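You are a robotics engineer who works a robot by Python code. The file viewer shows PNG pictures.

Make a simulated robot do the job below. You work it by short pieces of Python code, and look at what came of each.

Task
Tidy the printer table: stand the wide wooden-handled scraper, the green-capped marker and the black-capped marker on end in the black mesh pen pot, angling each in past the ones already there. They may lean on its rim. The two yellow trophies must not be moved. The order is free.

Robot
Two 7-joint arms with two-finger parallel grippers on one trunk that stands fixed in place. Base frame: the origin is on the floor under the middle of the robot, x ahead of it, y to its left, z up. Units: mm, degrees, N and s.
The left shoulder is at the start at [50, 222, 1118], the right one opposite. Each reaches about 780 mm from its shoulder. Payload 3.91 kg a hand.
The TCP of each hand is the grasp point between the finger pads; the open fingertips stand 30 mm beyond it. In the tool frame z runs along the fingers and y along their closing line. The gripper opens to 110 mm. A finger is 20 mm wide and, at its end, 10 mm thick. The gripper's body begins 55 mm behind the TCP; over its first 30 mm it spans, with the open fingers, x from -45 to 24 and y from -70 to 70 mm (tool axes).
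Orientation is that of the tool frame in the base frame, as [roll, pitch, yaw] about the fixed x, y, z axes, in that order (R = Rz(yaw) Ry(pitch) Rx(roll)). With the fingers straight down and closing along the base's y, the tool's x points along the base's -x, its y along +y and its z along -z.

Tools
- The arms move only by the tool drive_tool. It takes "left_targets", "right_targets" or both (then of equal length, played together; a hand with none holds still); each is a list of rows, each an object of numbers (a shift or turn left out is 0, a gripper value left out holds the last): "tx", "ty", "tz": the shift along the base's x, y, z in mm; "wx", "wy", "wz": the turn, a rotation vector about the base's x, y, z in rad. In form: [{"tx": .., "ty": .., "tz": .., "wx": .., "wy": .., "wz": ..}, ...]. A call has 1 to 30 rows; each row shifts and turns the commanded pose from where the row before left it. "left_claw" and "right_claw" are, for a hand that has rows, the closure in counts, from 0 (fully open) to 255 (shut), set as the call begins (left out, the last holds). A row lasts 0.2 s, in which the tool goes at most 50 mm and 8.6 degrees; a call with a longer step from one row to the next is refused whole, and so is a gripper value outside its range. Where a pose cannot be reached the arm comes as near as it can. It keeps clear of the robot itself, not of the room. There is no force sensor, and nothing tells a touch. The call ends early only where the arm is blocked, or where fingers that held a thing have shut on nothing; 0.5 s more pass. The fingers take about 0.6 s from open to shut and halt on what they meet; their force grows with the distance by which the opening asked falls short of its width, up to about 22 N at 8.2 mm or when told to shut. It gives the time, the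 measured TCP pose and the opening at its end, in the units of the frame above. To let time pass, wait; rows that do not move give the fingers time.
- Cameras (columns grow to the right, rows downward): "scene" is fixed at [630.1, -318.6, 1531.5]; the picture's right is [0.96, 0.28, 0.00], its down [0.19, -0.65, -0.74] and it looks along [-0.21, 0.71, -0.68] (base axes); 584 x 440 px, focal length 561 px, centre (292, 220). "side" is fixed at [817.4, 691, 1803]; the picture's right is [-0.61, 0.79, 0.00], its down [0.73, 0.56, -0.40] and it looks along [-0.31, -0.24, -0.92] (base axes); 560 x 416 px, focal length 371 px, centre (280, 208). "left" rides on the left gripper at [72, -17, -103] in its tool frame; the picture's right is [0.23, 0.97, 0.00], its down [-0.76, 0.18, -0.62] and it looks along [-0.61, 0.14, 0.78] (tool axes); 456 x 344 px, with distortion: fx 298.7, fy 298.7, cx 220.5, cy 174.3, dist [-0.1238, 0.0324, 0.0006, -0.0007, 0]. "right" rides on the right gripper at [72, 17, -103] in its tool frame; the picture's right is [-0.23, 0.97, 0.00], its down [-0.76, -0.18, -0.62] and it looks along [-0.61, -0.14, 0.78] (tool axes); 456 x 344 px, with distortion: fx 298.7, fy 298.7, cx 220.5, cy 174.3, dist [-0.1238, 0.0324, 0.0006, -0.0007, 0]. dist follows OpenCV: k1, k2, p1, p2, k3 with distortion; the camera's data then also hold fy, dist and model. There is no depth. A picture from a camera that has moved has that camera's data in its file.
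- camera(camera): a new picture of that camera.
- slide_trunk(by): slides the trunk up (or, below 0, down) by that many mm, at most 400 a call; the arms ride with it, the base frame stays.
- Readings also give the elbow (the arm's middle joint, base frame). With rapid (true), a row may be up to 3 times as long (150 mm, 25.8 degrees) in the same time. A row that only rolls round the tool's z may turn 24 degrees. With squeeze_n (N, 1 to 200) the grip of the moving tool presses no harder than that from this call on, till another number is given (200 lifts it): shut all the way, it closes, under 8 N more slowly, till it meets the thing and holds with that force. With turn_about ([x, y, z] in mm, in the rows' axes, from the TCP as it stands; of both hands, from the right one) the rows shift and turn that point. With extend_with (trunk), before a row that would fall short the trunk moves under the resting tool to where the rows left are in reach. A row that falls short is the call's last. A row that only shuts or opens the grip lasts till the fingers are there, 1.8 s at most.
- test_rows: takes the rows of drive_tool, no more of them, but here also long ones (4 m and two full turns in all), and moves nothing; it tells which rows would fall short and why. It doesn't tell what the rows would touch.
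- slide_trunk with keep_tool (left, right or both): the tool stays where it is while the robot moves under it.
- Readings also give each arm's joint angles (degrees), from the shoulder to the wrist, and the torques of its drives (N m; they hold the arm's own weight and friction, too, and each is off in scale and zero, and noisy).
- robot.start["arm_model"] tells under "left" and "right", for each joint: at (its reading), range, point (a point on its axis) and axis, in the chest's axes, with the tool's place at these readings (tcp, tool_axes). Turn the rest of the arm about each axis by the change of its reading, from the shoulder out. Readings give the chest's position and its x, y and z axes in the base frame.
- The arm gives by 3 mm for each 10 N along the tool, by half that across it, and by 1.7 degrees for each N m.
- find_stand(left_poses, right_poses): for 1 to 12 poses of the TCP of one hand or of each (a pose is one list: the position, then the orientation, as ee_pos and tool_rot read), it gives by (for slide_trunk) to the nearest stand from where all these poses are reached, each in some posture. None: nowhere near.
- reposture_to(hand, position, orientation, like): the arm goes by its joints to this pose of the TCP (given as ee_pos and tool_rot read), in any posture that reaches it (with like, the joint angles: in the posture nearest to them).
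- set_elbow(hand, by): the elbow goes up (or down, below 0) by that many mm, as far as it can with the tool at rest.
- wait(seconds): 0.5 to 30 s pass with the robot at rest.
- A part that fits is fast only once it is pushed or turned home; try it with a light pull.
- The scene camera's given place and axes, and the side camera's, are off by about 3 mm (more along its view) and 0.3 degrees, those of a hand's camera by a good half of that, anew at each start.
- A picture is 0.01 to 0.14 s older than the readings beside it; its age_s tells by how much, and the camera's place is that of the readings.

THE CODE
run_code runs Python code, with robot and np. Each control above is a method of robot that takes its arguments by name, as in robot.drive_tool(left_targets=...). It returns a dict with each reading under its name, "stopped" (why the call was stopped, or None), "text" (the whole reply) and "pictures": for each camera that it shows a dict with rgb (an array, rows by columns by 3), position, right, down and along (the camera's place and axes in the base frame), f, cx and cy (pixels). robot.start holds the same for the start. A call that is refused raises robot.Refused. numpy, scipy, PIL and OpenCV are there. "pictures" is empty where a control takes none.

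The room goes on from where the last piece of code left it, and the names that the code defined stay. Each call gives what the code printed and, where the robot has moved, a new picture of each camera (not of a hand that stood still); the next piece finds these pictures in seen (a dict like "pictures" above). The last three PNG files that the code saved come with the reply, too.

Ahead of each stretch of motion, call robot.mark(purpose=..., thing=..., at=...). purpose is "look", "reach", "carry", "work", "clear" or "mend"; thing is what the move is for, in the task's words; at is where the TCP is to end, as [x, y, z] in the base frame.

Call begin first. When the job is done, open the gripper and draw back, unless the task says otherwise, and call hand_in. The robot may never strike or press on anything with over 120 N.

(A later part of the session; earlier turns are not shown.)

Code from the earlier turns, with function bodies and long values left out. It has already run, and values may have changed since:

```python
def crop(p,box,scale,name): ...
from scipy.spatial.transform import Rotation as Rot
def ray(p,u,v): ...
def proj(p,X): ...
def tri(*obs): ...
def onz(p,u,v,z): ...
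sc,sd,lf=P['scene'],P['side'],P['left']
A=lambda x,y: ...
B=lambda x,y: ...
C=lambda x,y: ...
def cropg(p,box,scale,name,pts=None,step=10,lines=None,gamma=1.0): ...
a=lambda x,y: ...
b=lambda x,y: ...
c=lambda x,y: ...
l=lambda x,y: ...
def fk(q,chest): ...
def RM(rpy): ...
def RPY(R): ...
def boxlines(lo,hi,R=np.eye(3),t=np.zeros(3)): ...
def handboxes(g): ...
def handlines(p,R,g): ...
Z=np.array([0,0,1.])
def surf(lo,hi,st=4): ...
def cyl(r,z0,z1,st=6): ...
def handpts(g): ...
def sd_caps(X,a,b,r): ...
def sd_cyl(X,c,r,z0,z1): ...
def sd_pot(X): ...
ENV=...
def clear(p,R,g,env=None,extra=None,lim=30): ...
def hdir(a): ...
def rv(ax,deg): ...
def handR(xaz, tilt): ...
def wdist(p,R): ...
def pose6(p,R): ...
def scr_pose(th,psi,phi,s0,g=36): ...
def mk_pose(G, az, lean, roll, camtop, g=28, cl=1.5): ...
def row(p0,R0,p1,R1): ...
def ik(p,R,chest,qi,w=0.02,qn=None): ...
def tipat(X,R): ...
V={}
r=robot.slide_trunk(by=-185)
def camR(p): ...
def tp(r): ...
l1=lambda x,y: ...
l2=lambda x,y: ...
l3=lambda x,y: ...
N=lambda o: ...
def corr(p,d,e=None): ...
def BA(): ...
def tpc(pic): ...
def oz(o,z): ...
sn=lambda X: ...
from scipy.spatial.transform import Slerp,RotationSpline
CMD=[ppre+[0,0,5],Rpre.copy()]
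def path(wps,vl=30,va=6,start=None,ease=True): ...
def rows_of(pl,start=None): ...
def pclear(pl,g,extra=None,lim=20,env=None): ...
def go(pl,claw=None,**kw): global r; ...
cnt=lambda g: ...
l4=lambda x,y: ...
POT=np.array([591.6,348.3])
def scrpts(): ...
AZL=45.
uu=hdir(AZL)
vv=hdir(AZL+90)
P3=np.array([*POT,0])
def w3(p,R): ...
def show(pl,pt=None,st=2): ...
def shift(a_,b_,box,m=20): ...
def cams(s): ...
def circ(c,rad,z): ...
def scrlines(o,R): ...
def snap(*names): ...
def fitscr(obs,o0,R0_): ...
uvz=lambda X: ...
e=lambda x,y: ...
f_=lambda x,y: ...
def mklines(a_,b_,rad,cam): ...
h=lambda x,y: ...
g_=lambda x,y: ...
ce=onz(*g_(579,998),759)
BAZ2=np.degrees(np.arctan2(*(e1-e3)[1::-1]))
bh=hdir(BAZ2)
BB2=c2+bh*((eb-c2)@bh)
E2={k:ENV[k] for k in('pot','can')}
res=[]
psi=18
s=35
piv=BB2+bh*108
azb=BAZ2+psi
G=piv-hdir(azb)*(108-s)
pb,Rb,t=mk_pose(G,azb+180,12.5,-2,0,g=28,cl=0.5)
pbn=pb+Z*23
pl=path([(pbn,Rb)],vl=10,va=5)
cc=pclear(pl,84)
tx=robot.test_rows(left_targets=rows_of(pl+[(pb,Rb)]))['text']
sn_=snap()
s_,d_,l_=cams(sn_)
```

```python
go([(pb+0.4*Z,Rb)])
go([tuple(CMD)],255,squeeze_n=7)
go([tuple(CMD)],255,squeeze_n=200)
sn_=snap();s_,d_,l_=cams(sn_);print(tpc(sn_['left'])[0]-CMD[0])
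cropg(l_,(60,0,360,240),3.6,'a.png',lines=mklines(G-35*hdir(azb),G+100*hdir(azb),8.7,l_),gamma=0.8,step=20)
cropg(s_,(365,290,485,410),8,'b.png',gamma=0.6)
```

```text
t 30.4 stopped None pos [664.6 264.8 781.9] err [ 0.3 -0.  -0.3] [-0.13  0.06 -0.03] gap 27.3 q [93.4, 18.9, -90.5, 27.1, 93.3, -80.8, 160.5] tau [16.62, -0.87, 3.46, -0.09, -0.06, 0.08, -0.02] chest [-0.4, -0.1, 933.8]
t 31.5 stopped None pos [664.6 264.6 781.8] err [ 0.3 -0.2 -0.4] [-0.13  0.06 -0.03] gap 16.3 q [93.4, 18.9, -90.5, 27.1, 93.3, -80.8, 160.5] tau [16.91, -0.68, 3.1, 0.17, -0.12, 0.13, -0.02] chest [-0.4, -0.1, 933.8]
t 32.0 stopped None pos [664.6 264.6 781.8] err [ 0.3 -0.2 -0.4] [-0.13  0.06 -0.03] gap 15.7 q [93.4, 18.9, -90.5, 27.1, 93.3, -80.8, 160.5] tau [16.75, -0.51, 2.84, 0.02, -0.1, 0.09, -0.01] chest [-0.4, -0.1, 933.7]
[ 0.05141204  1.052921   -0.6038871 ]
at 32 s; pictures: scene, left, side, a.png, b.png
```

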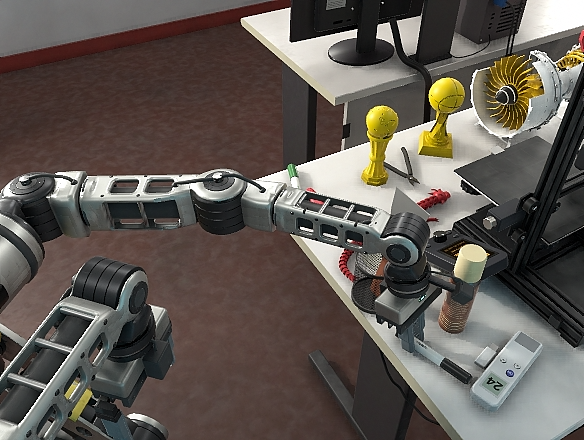

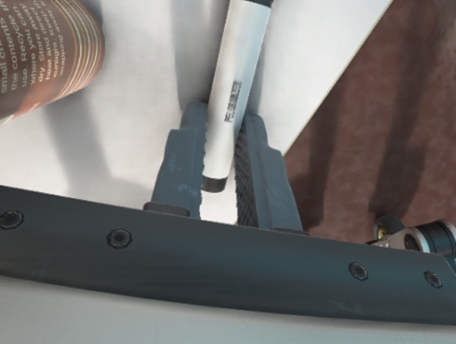

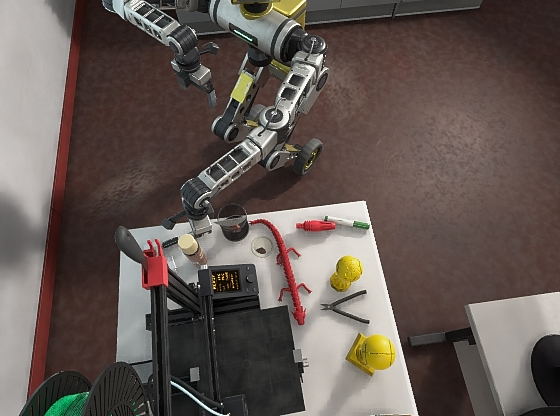

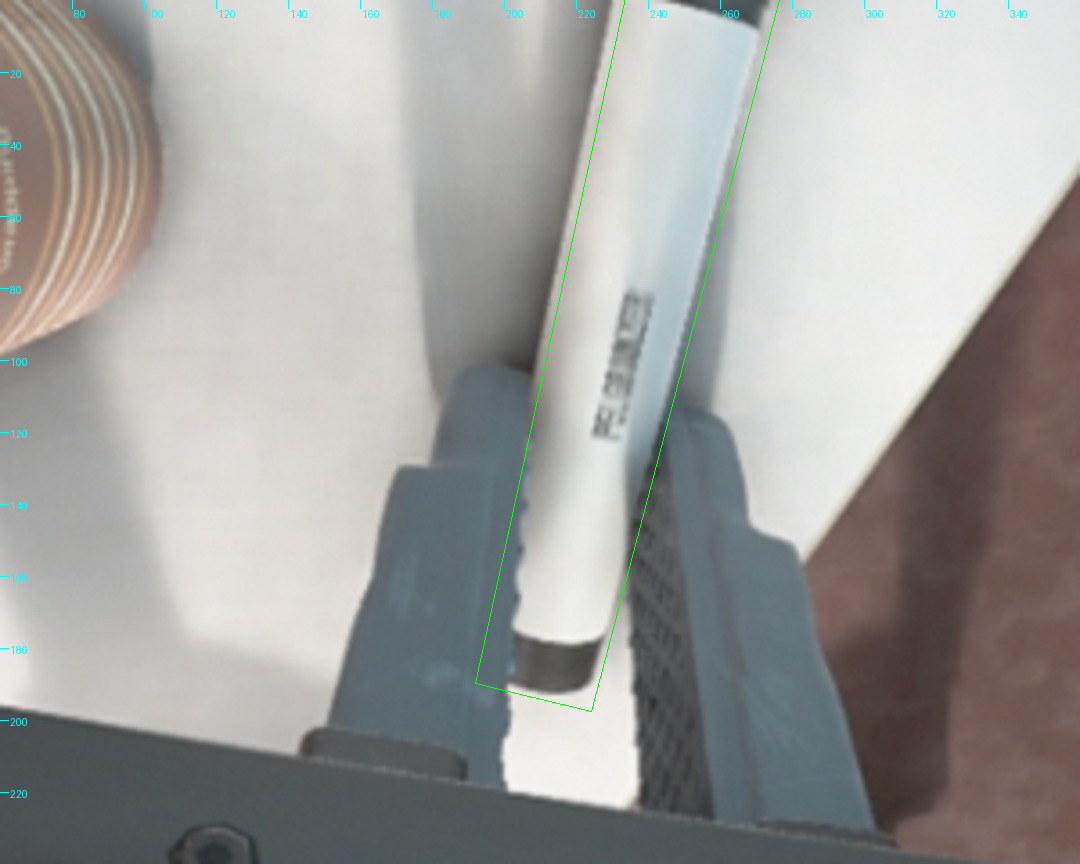

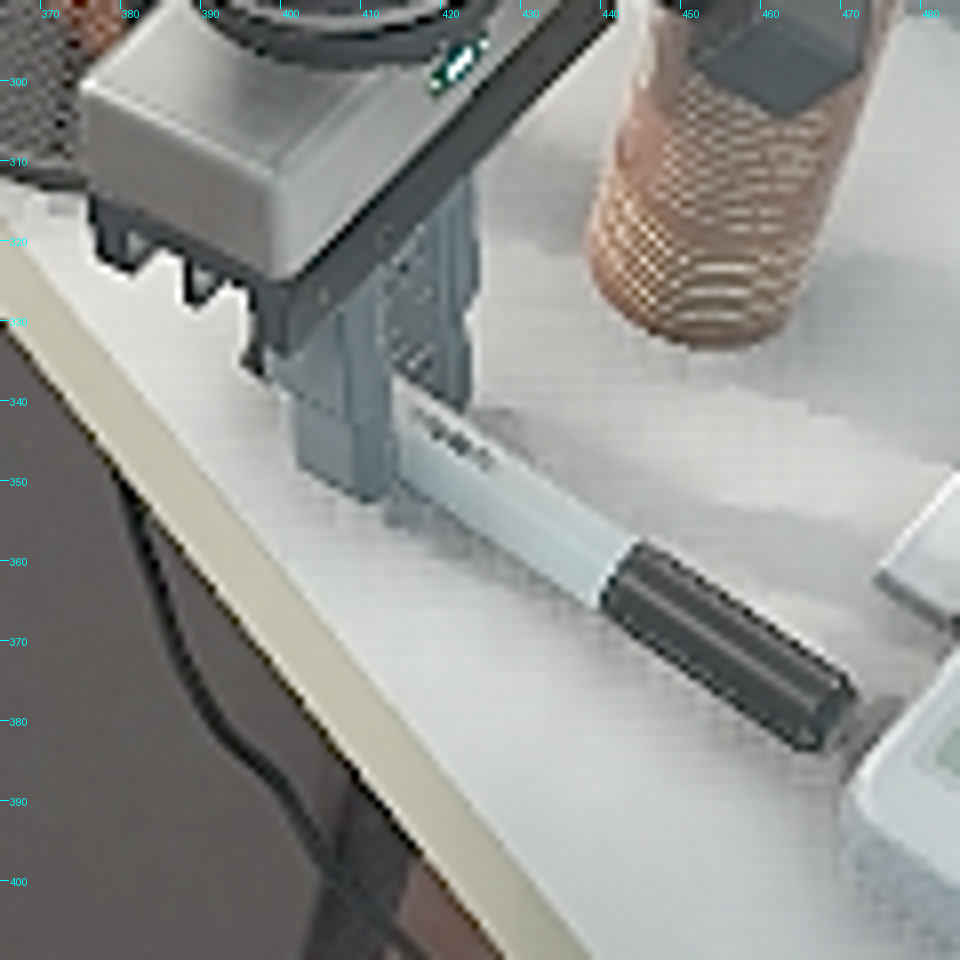

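```python
V[11]=dict(seen);V[11]['r']=r
p,R=tpc(V[11]['left']);md=hdir(azb)
cend=onz(s_,365+832/8,290+720/8,759);print(cend,(cend-G)@md,(cend-G)@np.cross(Z,md))
mtop=Rb.T@(G-33*md-pb);mfoot=Rb.T@(G+102.5*md+Z-pb);print(mtop,mfoot)
def mkpts(top,foot,r_top,r_foot):
    ax=(foot-top);L=np.linalg.norm(ax);ax/=L;e1=np.cross(ax,[0,1,0]);e1/=np.linalg.norm(e1);e2=np.cross(ax,e1);th=np.linspace(0,2*np.pi,16,endpoint=False)
    return np.concatenate([top+s*ax+(r_top if s<L/2 else r_foot)*(np.outer(np.cos(th),e1)+np.outer(np.sin(th),e2)) for s in np.linspace(0,L,46)])
EXb={'mk':mkpts(mtop,mfoot,8.8,10)}
def place(top,foot,fu,fv,lu,lv,fz=753,yaw=0):
    axt=(top-foot)/np.linalg.norm(top-foot);want=Z+uu*np.tan(np.radians(lu))+vv*np.tan(np.radians(lv));want/=np.linalg.norm(want)
    R=handR(AZL+180+yaw,-65);cur=R@axt;k=np.cross(cur,want);R=Rot.from_rotvec(k/np.linalg.norm(k)*np.arccos(cur@want)).as_matrix()@R
    return P3+fu*uu+fv*vv+fz*Z-R@foot,R,want
for a_ in((-21,-11,14,-1),(-21,-10,14,-1),(-21,-11,12,-1.5),(-21,-11,10,-2)):
    p,R,w=place(mtop,mfoot,*a_);print(a_,clear(p,R,24,extra=EXb,lim=20))
pin,Rin,w=place(mtop,mfoot,-21,-11,12,-1.5)
phi_=pin+Z*114+uu*8+vv*2;print(clear(phi_,Rin,16,extra=EXb))
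sl=Slerp([0,1],Rot.from_matrix([Rb,Rin]));mid=lambda t:sl(t).as_matrix()
wps=[(pb+Z*28-12*uu,Rb),(pb+Z*95-50*uu+10*vv,mid(0.15)),(P3-62*uu-65*vv+Z*965,mid(0.6)),(phi_,Rin)]
pl=path(wps,vl=28,va=7)
print(len(pl),pclear(pl,16,EXb,lim=30));show(pl,mfoot)
pl2=path([(pin,Rin)],vl=22,start=pl[-1]);print(pclear(pl2,16,EXb))
print(robot.test_rows(left_targets=rows_of(pl+[(pin,Rin)]))['text'])
```

```text
[764.1 215.7 759. ] 105.90417248308103 1.401509050854132
[-3.22177682e+01 -5.38166442e-15  1.72212037e+01] [ 1.00286648e+02 -3.48994967e-02  4.55730701e+01]
(-21, -11, 14, -1) {'fing-pot': 2.6, 'fing-scraper': 10.2, 'mk-table': 1.6, 'mk-pot': 4.2, 'mk-scraper': 9.3}
(-21, -10, 14, -1) {'fing-pot': 3.6, 'fing-scraper': 10.0, 'mk-table': 1.6, 'mk-pot': 4.6, 'mk-scraper': 9.3}
(-21, -11, 12, -1.5) {'fing-pot': 2.2, 'fing-scraper': 14.0, 'mk-table': 1.9, 'mk-pot': 4.1, 'mk-scraper': 11.0}
(-21, -11, 10, -2) {'fing-pot': 1.3, 'fing-scraper': 17.8, 'mk-table': 2.3, 'mk-pot': 4.0, 'mk-scraper': 11.3}
{'mk-pot': 27.5, 'mk-scraper': 28.5}
21 {'fing-table': (13.5, 0), 'body-pot': (24.8, 0), 'body-can': (18.0, 0), 'body-scraper': (29.6, 0), 'block-pot': (13.9, 0), 'mk-table': (12.3, 0), 'mk-pot': (20.1, 18), 'mk-scraper': (28.5, 20)}
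0 [661. 261. 795.] [757. 212. 772.] 575 [ 95.  21. -91.  31.  93. -82. 163.] 0.0
2 [639. 244. 844.] [729. 188. 814.] 562 [101.  22. -93.  42.  91. -89. 165.] 0.0
4 [619. 237. 884.] [698. 173. 841.] 554 [106.  22. -95.  47.  89. -96. 159.] 0.0
6 [609. 239. 912.] [676. 171. 857.] 550 [ 110.   20.  -98.   49.   86. -100.  150.] 0.0
8 [602. 244. 937.] [655. 176. 868.] 544 [ 113.   19. -101.   52.   82. -103.  141.] 0.0
10 [597. 251. 955.] [637. 188. 874.] 534 [ 116.   20. -104.   57.   79. -103.  132.] 0.0
12 [594. 259. 965.] [622. 204. 874.] 520 [ 119.   22. -107.   63.   75. -103.  124.] 0.0
14 [592. 271. 970.] [609. 228. 870.] 500 [ 121.   25. -110.   71.   70. -100.  116.] 0.0
16 [591. 289. 974.] [599. 261. 868.] 477 [ 123.   29. -114.   79.   64.  -97.  108.] 0.0
18 [590. 312. 977.] [592. 301. 867.] 453 [ 126.   34. -118.   87.   58.  -92.  100.] 0.0
20 [590. 330. 977.] [589. 333. 867.] 435 [ 128.   39. -121.   92.   52.  -87.   94.] 0.0
{'mk-pot': (4.1, 6), 'mk-scraper': (11.0, 6), 'fing-pot': (6.0, 6), 'fing-scraper': (14.1, 6), 'mk-table': (1.9, 6)}
every row is in reach
at 32 s; pictures: scene, side
```

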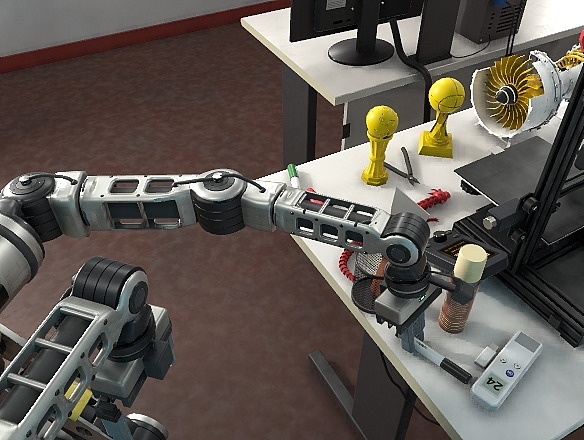

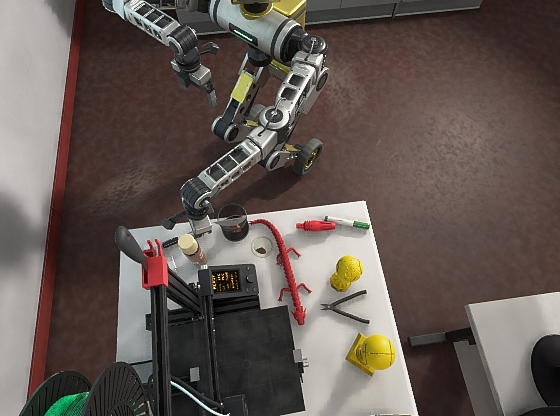

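```python
mfoot=Rb.T@(G+104*md+Z-pb);EXb={'mk':mkpts(mtop,mfoot,8.8,10)}
pin,Rin,w=place(mtop,mfoot,-20.5,-10,13,-1,754)
phi_=pin+Z*112+uu*9+vv*1
sl=Slerp([0,1],Rot.from_matrix([Rb,Rin]))
wps=[(pb+Z*28-10*uu,Rb),(pb+Z*95-34*uu+10*vv,mid(0.15)),(P3-42*uu-62*vv+Z*965,mid(0.62)),(phi_,Rin)]
pl=path(wps,vl=28,va=7)
cc=pclear(pl,16,EXb,lim=30);print(len(pl),cc,[w3(*x) for x in pl])
tx=robot.test_rows(left_targets=rows_of(pl+[(pin,Rin)]))['text'];print(tx)
assert min(v[0] for v in cc.values())>10 and tx.startswith('every')
robot.mark(purpose="carry",thing="black-capped marker",at=[float(v) for v in pin.round()])
go(pl[:2])
im=robot.camera(camera='left')['pictures']['left']
s1=shift(V[11]['left'],im,(220,76,246,126));s2=shift(V[11]['left'],im,(203,170,226,190));print(s1,s2)
if max(abs(s1[0]),abs(s1[1]),abs(s2[0]),abs(s2[1]))<=2 and r['left_finger_gap']>14.5:
    go(pl[2:])
s_,d_,l_=cams(snap());p,R=tp(r)
rim=[circ(POT,38,843)]
cropg(s_,(320,150,450,320),6,'a.png',lines=mklines(p+R@mtop,p+R@mfoot,9,s_)+rim,gamma=0.7)
cropg(d_,(190,170,270,250),12,'b.png',lines=mklines(p+R@mtop,p+R@mfoot,9,d_)+rim,gamma=0.7)
```

```text
20 {'fing-table': (14.3, 0), 'body-pot': (25.1, 0), 'body-can': (17.7, 0), 'body-scraper': (29.5, 0), 'block-pot': (13.9, 0), 'mk-table': (13.1, 0), 'mk-pot': (19.1, 17), 'mk-scraper': (26.7, 19)} [575, 571, 568, 565, 564, 563, 561, 558, 554, 549, 542, 533, 523, 511, 499, 486, 472, 458, 445, 438]
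every row is in reach
t 32.9 stopped None pos [654.8 257.  822.7] err [1.3 1.5 1.1] [-0.22  0.13  0.19] gap 15.7 q [98.9, 20.4, -95.1, 32.9, 96.2, -84.3, 162.6] tau [16.2, -1.22, 3.61, -0.5, -0.18, 0.07, -0.04] chest [-0.3, 0.0, 933.5]
(0, 0, 0.98) (0, 0, 0.99)
t 36.8 stopped None pos [592.2 333.4 976.5] err [-0.  -0.2 -1.1] [ 0.11 -0.17  0.01] gap 15.7 q [129.8, 37.7, -124.3, 91.0, 55.1, -84.6, 94.0] tau [12.42, -3.37, 5.45, -2.99, -0.93, -0.22, 0.01] chest [-0.4, 0.1, 931.8]
at 37 s; pictures: scene, left, side, a.png, b.png
```

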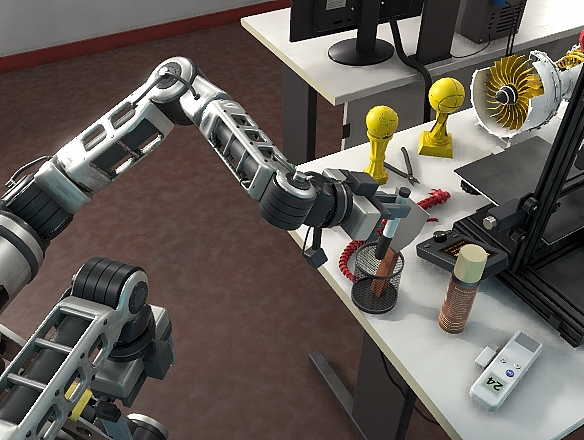

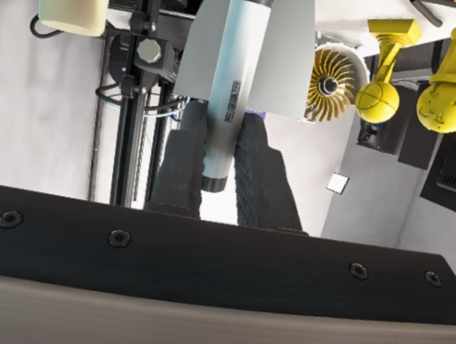

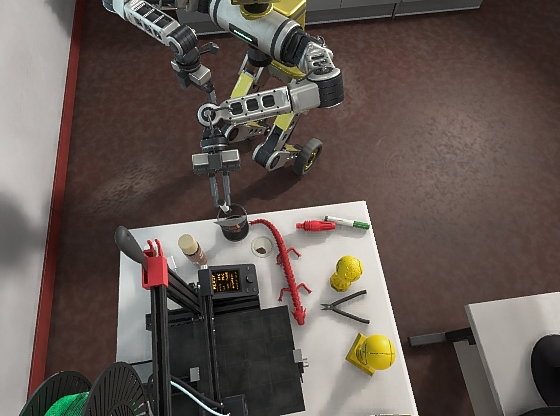

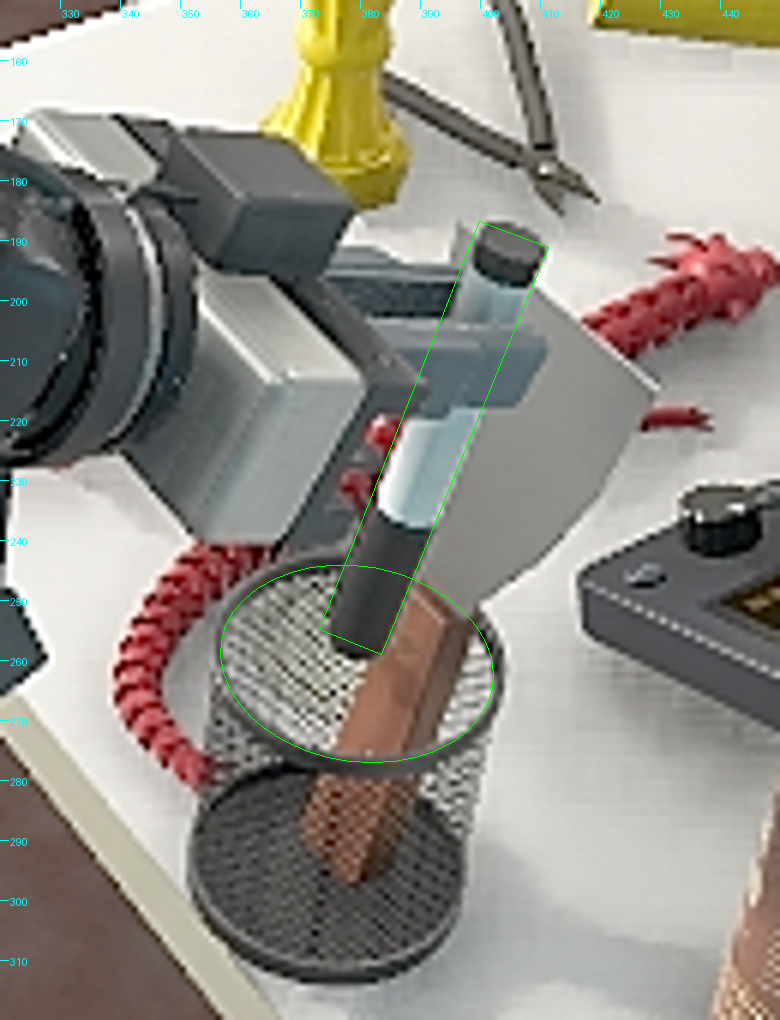

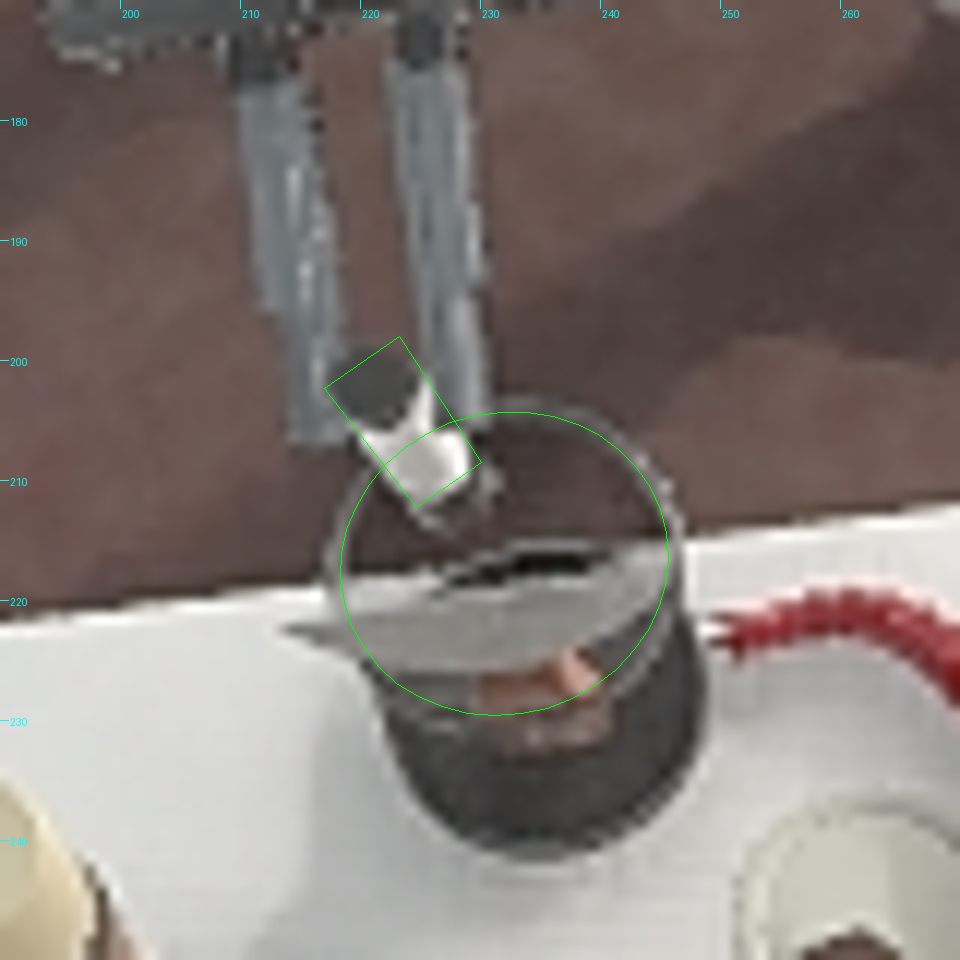

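```python
pl=path([(pin+Z*10+1*uu,Rin)],vl=22)+[(pin+Z*4,Rin),(pin,Rin)]
print(pclear(pl,16,EXb),clear(pin,Rin,23))
go(pl)
sn_=snap();s_,d_,l_=cams(sn_);p,R=tp(r);print(tpc(sn_['left'])[0]-CMD[0],shift(V[11]['left'],sn_['left'],(220,76,246,126)))
cropg(s_,(335,180,445,320),7.5,'a.png',lines=mklines(p+R@mtop,p+R@mfoot,9,s_)+rim,gamma=0.6)
cropg(d_,(195,175,275,255),12,'b.png',lines=rim,gamma=0.7)
cropg(l_,(110,0,380,220),4,'c.png',lines=rim,gamma=0.7,step=20)
```

```text
{'mk-pot': (5.0, 6), 'mk-scraper': (10.2, 7), 'fing-scraper': (12.4, 7), 'fing-pot': (7.9, 7), 'mk-table': (2.8, 7)} {'fing-pot': 4.5, 'fing-scraper': 12.3}
t 38.7 stopped None pos [585.2 326.4 869. ] err [-1.4 -0.1  3.4] [ 0.09 -0.33  0.04] gap 15.7 q [117.5, 39.3, -125.3, 97.7, 44.3, -85.6, 107.6] tau [10.27, -2.82, 4.0, -1.07, -0.13, 0.02, 0.11] chest [-0.8, -0.2, 931.5]
[-0.96053945 -0.17942319  2.03931999] (20, -10, 0.38)
at 39 s; pictures: scene, left, side, a.png, b.png, c.png
```

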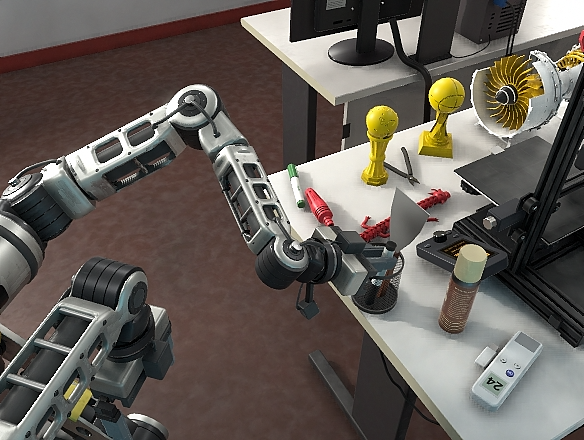

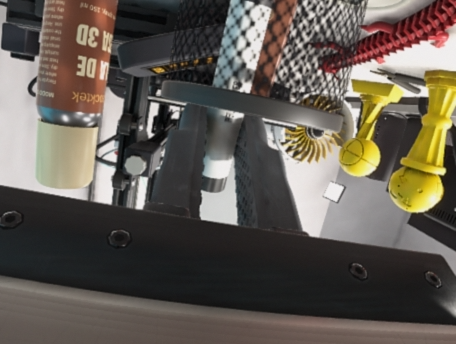

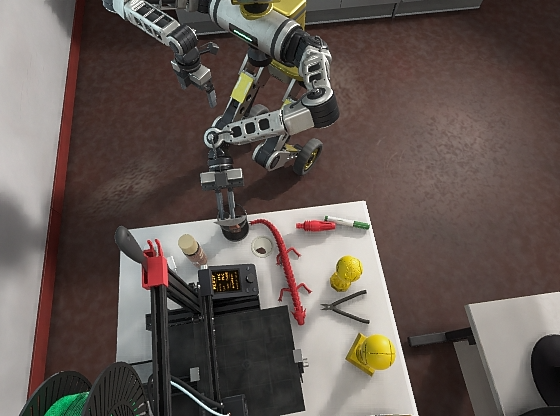

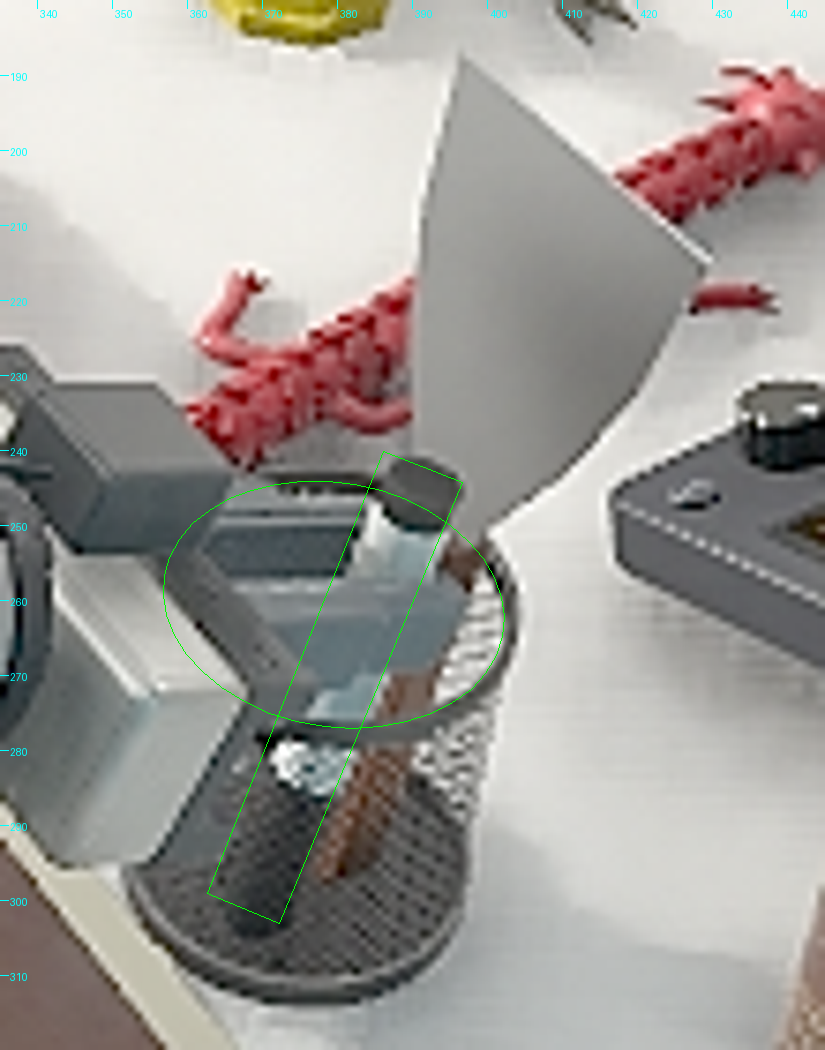

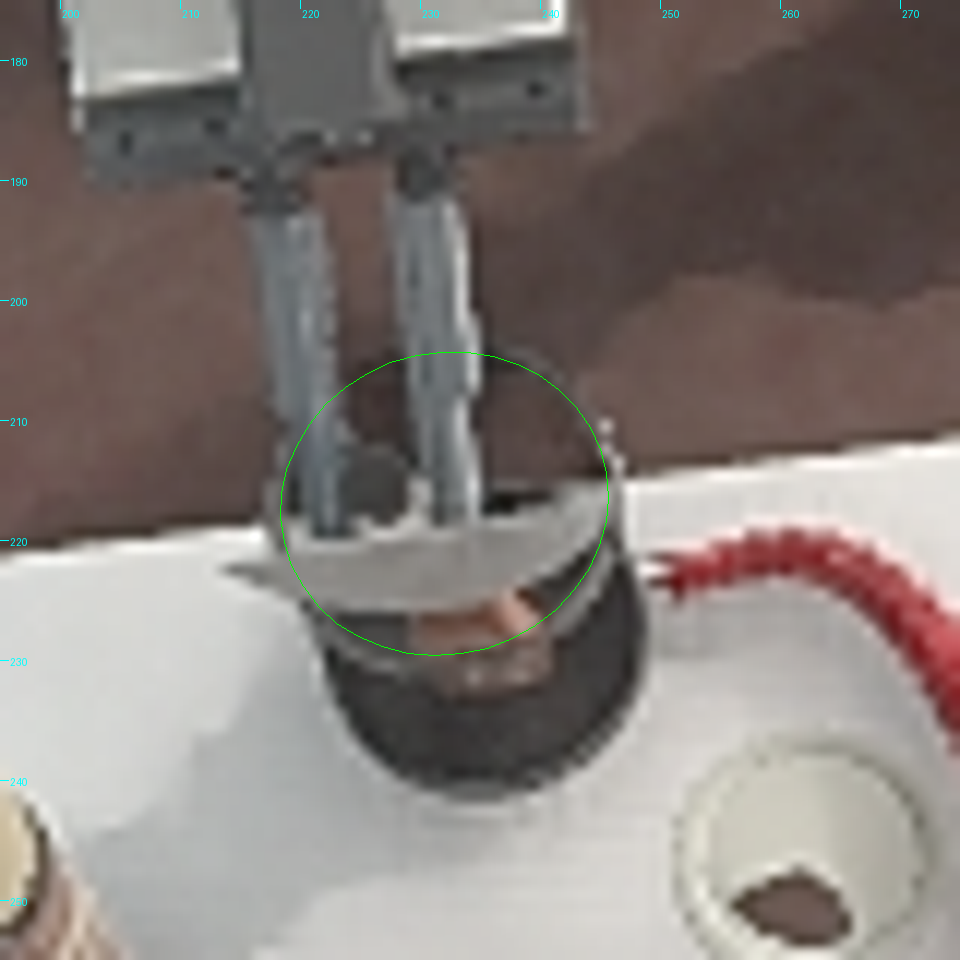

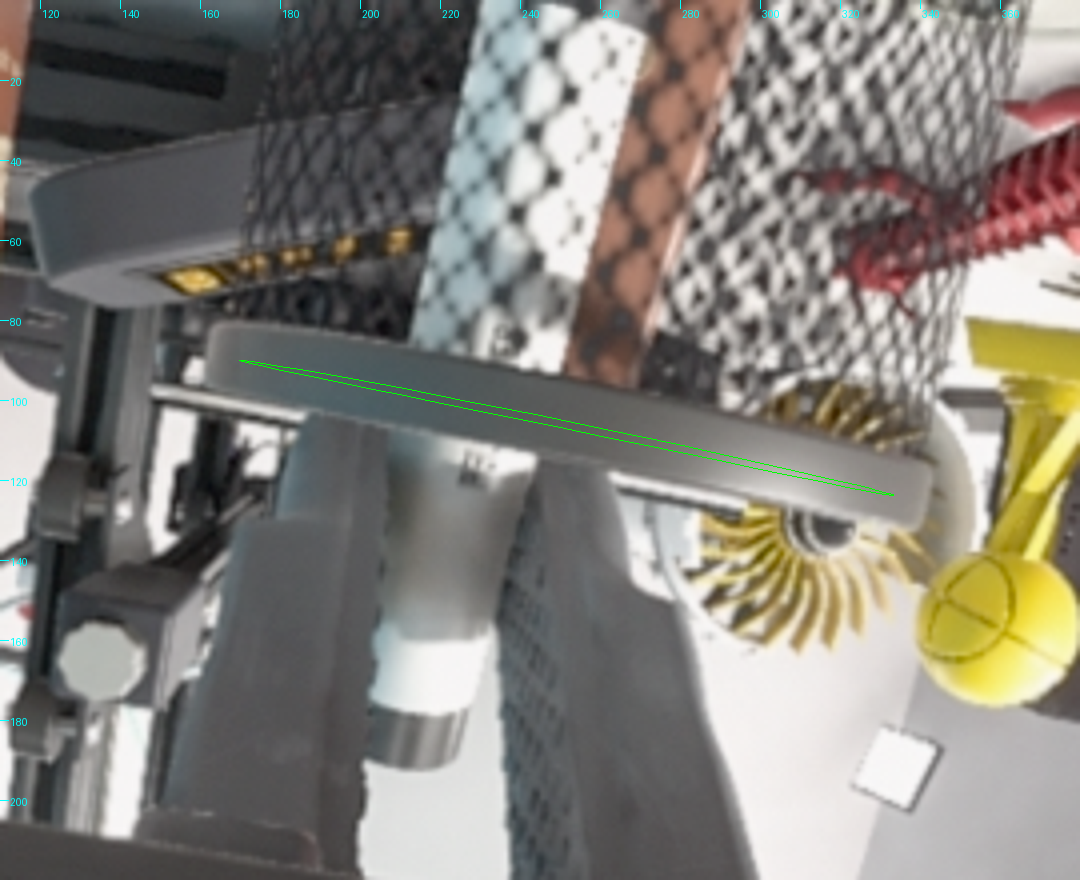

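```python
V[12]=dict(seen);V[12]['r']=r
pback=pin-48*Rin[:,2]+Z*14
robot.mark(purpose="clear",thing="black-capped marker",at=[float(v) for v in pback.round()])
go([tuple(CMD)],cnt(24))
sn_=snap();s_,d_,l_=cams(sn_);p,R=tp(r)
cropg(s_,(335,180,445,320),7.5,'a.png',lines=rim,gamma=0.6)
cropg(d_,(195,175,275,255),12,'b.png',lines=rim,gamma=0.7)
cropg(l_,(110,0,380,220),4,'c.png',lines=rim,gamma=0.7,step=20)
```

```text
t 39.3 stopped None pos [585.4 326.3 865.3] err [-1.2 -0.2 -0.3] [ 0.28 -0.29  0.2 ] gap 23.6 q [117.3, 39.3, -125.6, 97.9, 44.0, -85.6, 108.0] tau [12.73, -1.52, 5.77, -2.04, -0.9, -0.4, 0.02] chest [-0.4, 0.1, 931.4]
at 39 s; pictures: scene, left, side, a.png, b.png, c.png
```

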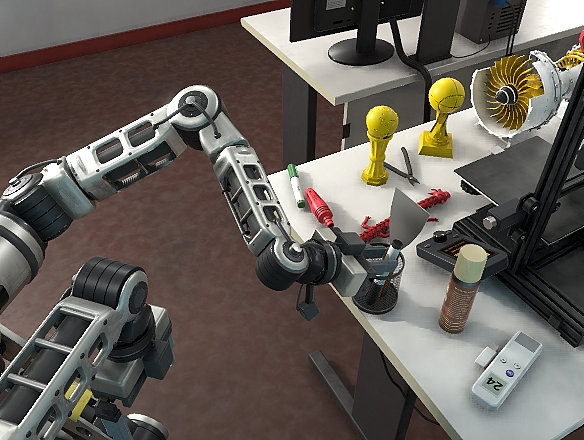

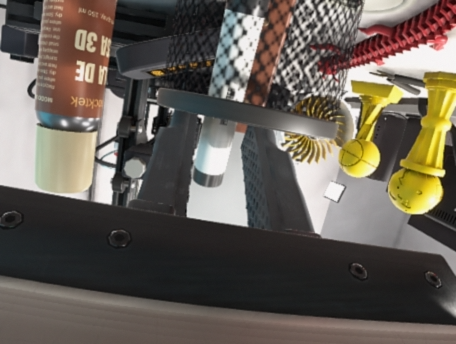

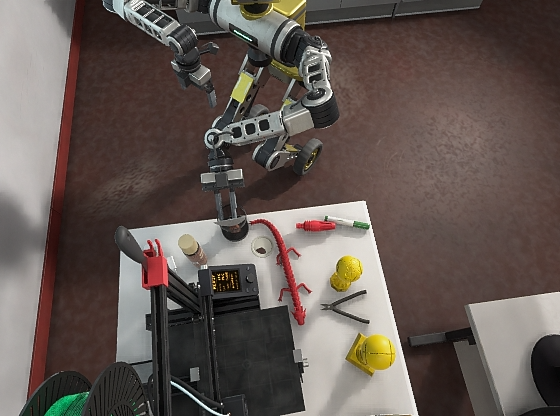

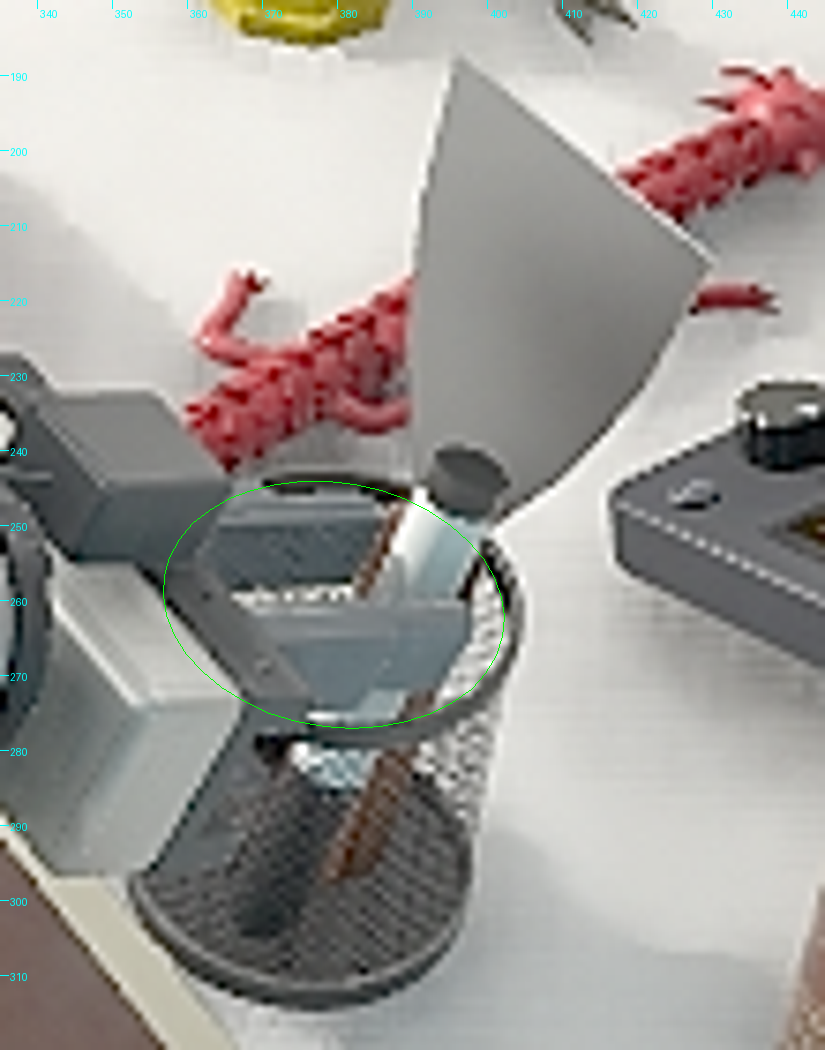

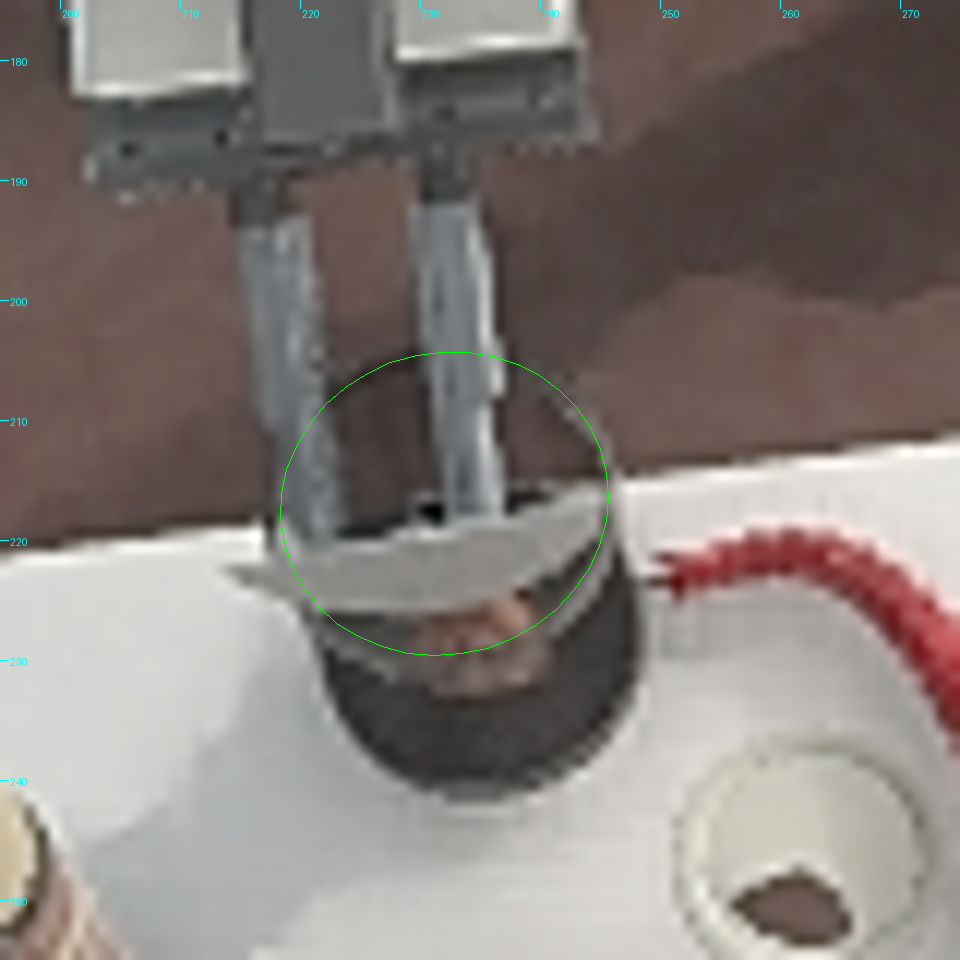

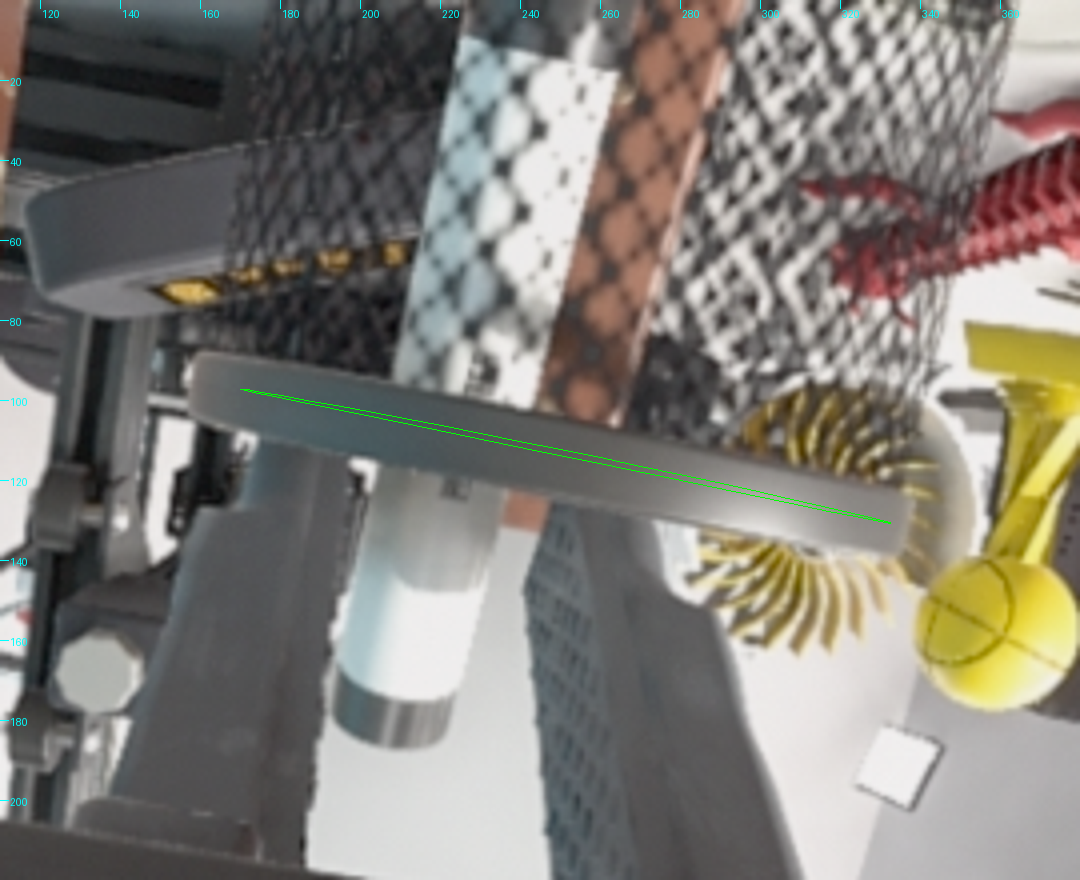

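```python
V[13]=dict(seen);V[13]['r']=r
print('green moved?',shift(sc,seen['scene'],(283,160,308,212),10))
gc1=oz(l3(600,380),758.5);gc2=oz(l3(447,915),757.8);gtop=oz(l3(676,88),759);gb=oz(l3(436,972),757.8)
GAZ=np.degrees(np.arctan2(*(gc1-gc2)[1::-1]));gd=hdir(GAZ)
GC=gc1+gd*((gtop-gc1)@gd);GB=gc2+gd*((gb-gc2)@gd);print(GAZ,GC,GB,np.linalg.norm(GC-GB),gtop)
gn=hdir(GAZ-90)
GG=GC-gd*23+gn*1.2
pgr,Rgr,t=mk_pose(GG,GAZ,5,0,0,g=38,cl=1.0);print(pgr,t,w3(pgr,Rgr),clear(pgr,Rgr,38,lim=60))
pgn=pgr+Z*32
sl=Slerp([0,1],Rot.from_matrix([Rin,Rgr]))
pl0=[(pin+Z*6-5*Rin[:,2]+0.7*vv,Rin),(pin+Z*12-25*Rin[:,2]+2*vv,Rin),(pback+6*vv,Rin)]
wps=[(np.array([485,360,900.]),mid(0.2)),(np.array([385,540,880.]),mid(0.8)),(pgn+Z*22-14*gd,Rgr),(pgn,Rgr)]
pl=path(wps,vl=36,va=7.5,start=pl0[-1])
print(len(pl),pclear(pl0,24),pclear(pl,38,lim=50));show(pl0+pl+[(pgr,Rgr)])
print(robot.test_rows(left_targets=rows_of(pl0+pl+[(pgr,Rgr)]))['text'])
print([ (p-190*R[:,2]).round() for p,R in pl[:6]])
```

```text
green moved? (0, 0, 1.0)
115.66687065620357 [342.17623442 667.10552376 758.5       ] [401.82858728 542.97346    757.8       ] 137.72313696749657 [340.5 666.3 759. ]
[352.3765648  648.64988238 780.75739837] 7.657581983859134 532 {'fing-table': 1.0}
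16 {'fing-pot': (9.7, 0), 'fing-scraper': (19.6, 0)} {'fing-pot': (33.6, 0), 'fing-table': (33.0, 15)}
0 [583. 324. 874.]  412 [ 118.   40. -125.   99.   45.  -86.  107.] 0.0
2 [552. 300. 900.]  385 [ 123.   40. -123.  106.   49.  -93.  108.] 0.0
4 [512. 333. 900.]  363 [ 126.   48. -121.  112.   55.  -96.  111.] 0.0
6 [473. 376. 900.]  354 [ 129.   59. -119.  114.   62.  -99.  112.] 0.0
8 [444. 418. 898.]  363 [ 132.   67. -118.  112.   69. -100.  112.] 0.0
10 [420. 459. 893.]  384 [ 133.   75. -116.  106.   76. -102.  110.] 0.0
12 [399. 504. 886.]  417 [ 135.   80. -115.   97.   81. -104.  108.] 0.0
14 [380. 554. 877.]  460 [ 135.   83. -115.   85.   86. -105.  104.] 0.0
16 [364. 618. 849.]  514 [ 131.   83. -117.   66.   91. -103.   95.] 0.0
18 [352. 649. 813.]  535 [ 126.   83. -119.   56.   95.  -99.   89.] 0.0
19 [352. 649. 781.]  532 [ 123.   84. -121.   58.   97.  -94.   89.] 0.0
every row is in reach
[array([422., 188., 987.]), array([ 407.,  210., 1000.]), array([ 396.,  234., 1013.]), array([ 390.,  260., 1025.]), array([ 386.,  287., 1036.]), array([ 383.,  315., 1046.])]
at 39 s; pictures: scene, side
```

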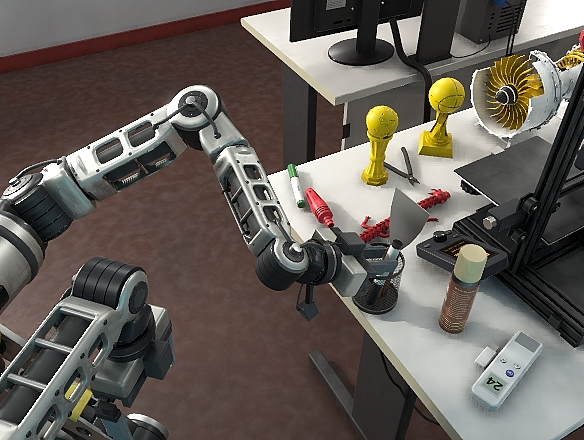

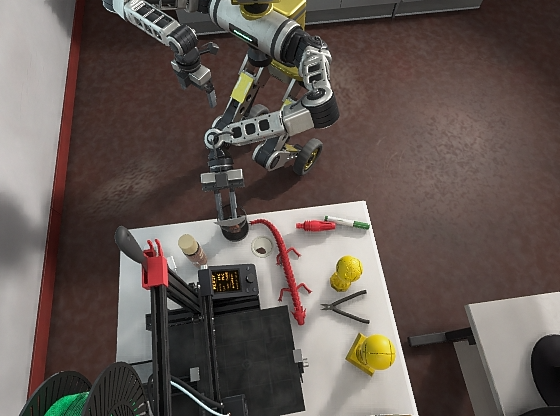

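```python
go(pl0)
robot.mark(purpose="reach",thing="green-capped marker",at=[float(v) for v in pgr.round()])
go(pl,cnt(38))
sn_=snap();s_,d_,l_=cams(sn_);print(tpc(sn_['left'])[0]-CMD[0])
cropg(l_,(60,0,360,240),3.6,'a.png',lines=mklines(GC,GB,8.7,l_)+handlines(tpc(sn_['left'])[0]-Z*32,Rgr,38)[:24],gamma=0.8,step=20)
cropg(s_,(335,180,445,320),7.5,'b.png',lines=rim,gamma=0.6)
cropg(d_,(195,175,275,255),12,'c.png',lines=rim,gamma=0.7)
```

```text
t 40.4 stopped None pos [550.8 300.2 900.4] err [-0.9  0.3  0.5] [ 0.18 -0.24  0.21] gap 23.6 q [122.0, 39.8, -122.0, 105.8, 48.0, -93.6, 107.9] tau [11.38, -2.61, 5.19, -1.97, -0.9, -0.49, 0.04] chest [-0.3, 0.1, 931.5]
t 44.2 stopped None pos [350.9 649.1 812.9] err [-1.5  0.5  0.1] [-0.    0.    0.03] gap 37.6 q [126.1, 82.6, -118.3, 56.3, 94.5, -98.9, 89.1] tau [6.83, -8.68, 4.94, 0.45, -0.15, -0.14, 0.05] chest [-0.4, 0.1, 931.9]
[-1.52148768  1.1229902   0.16072192]
at 44 s; pictures: scene, left, side, a.png, b.png, c.png
```

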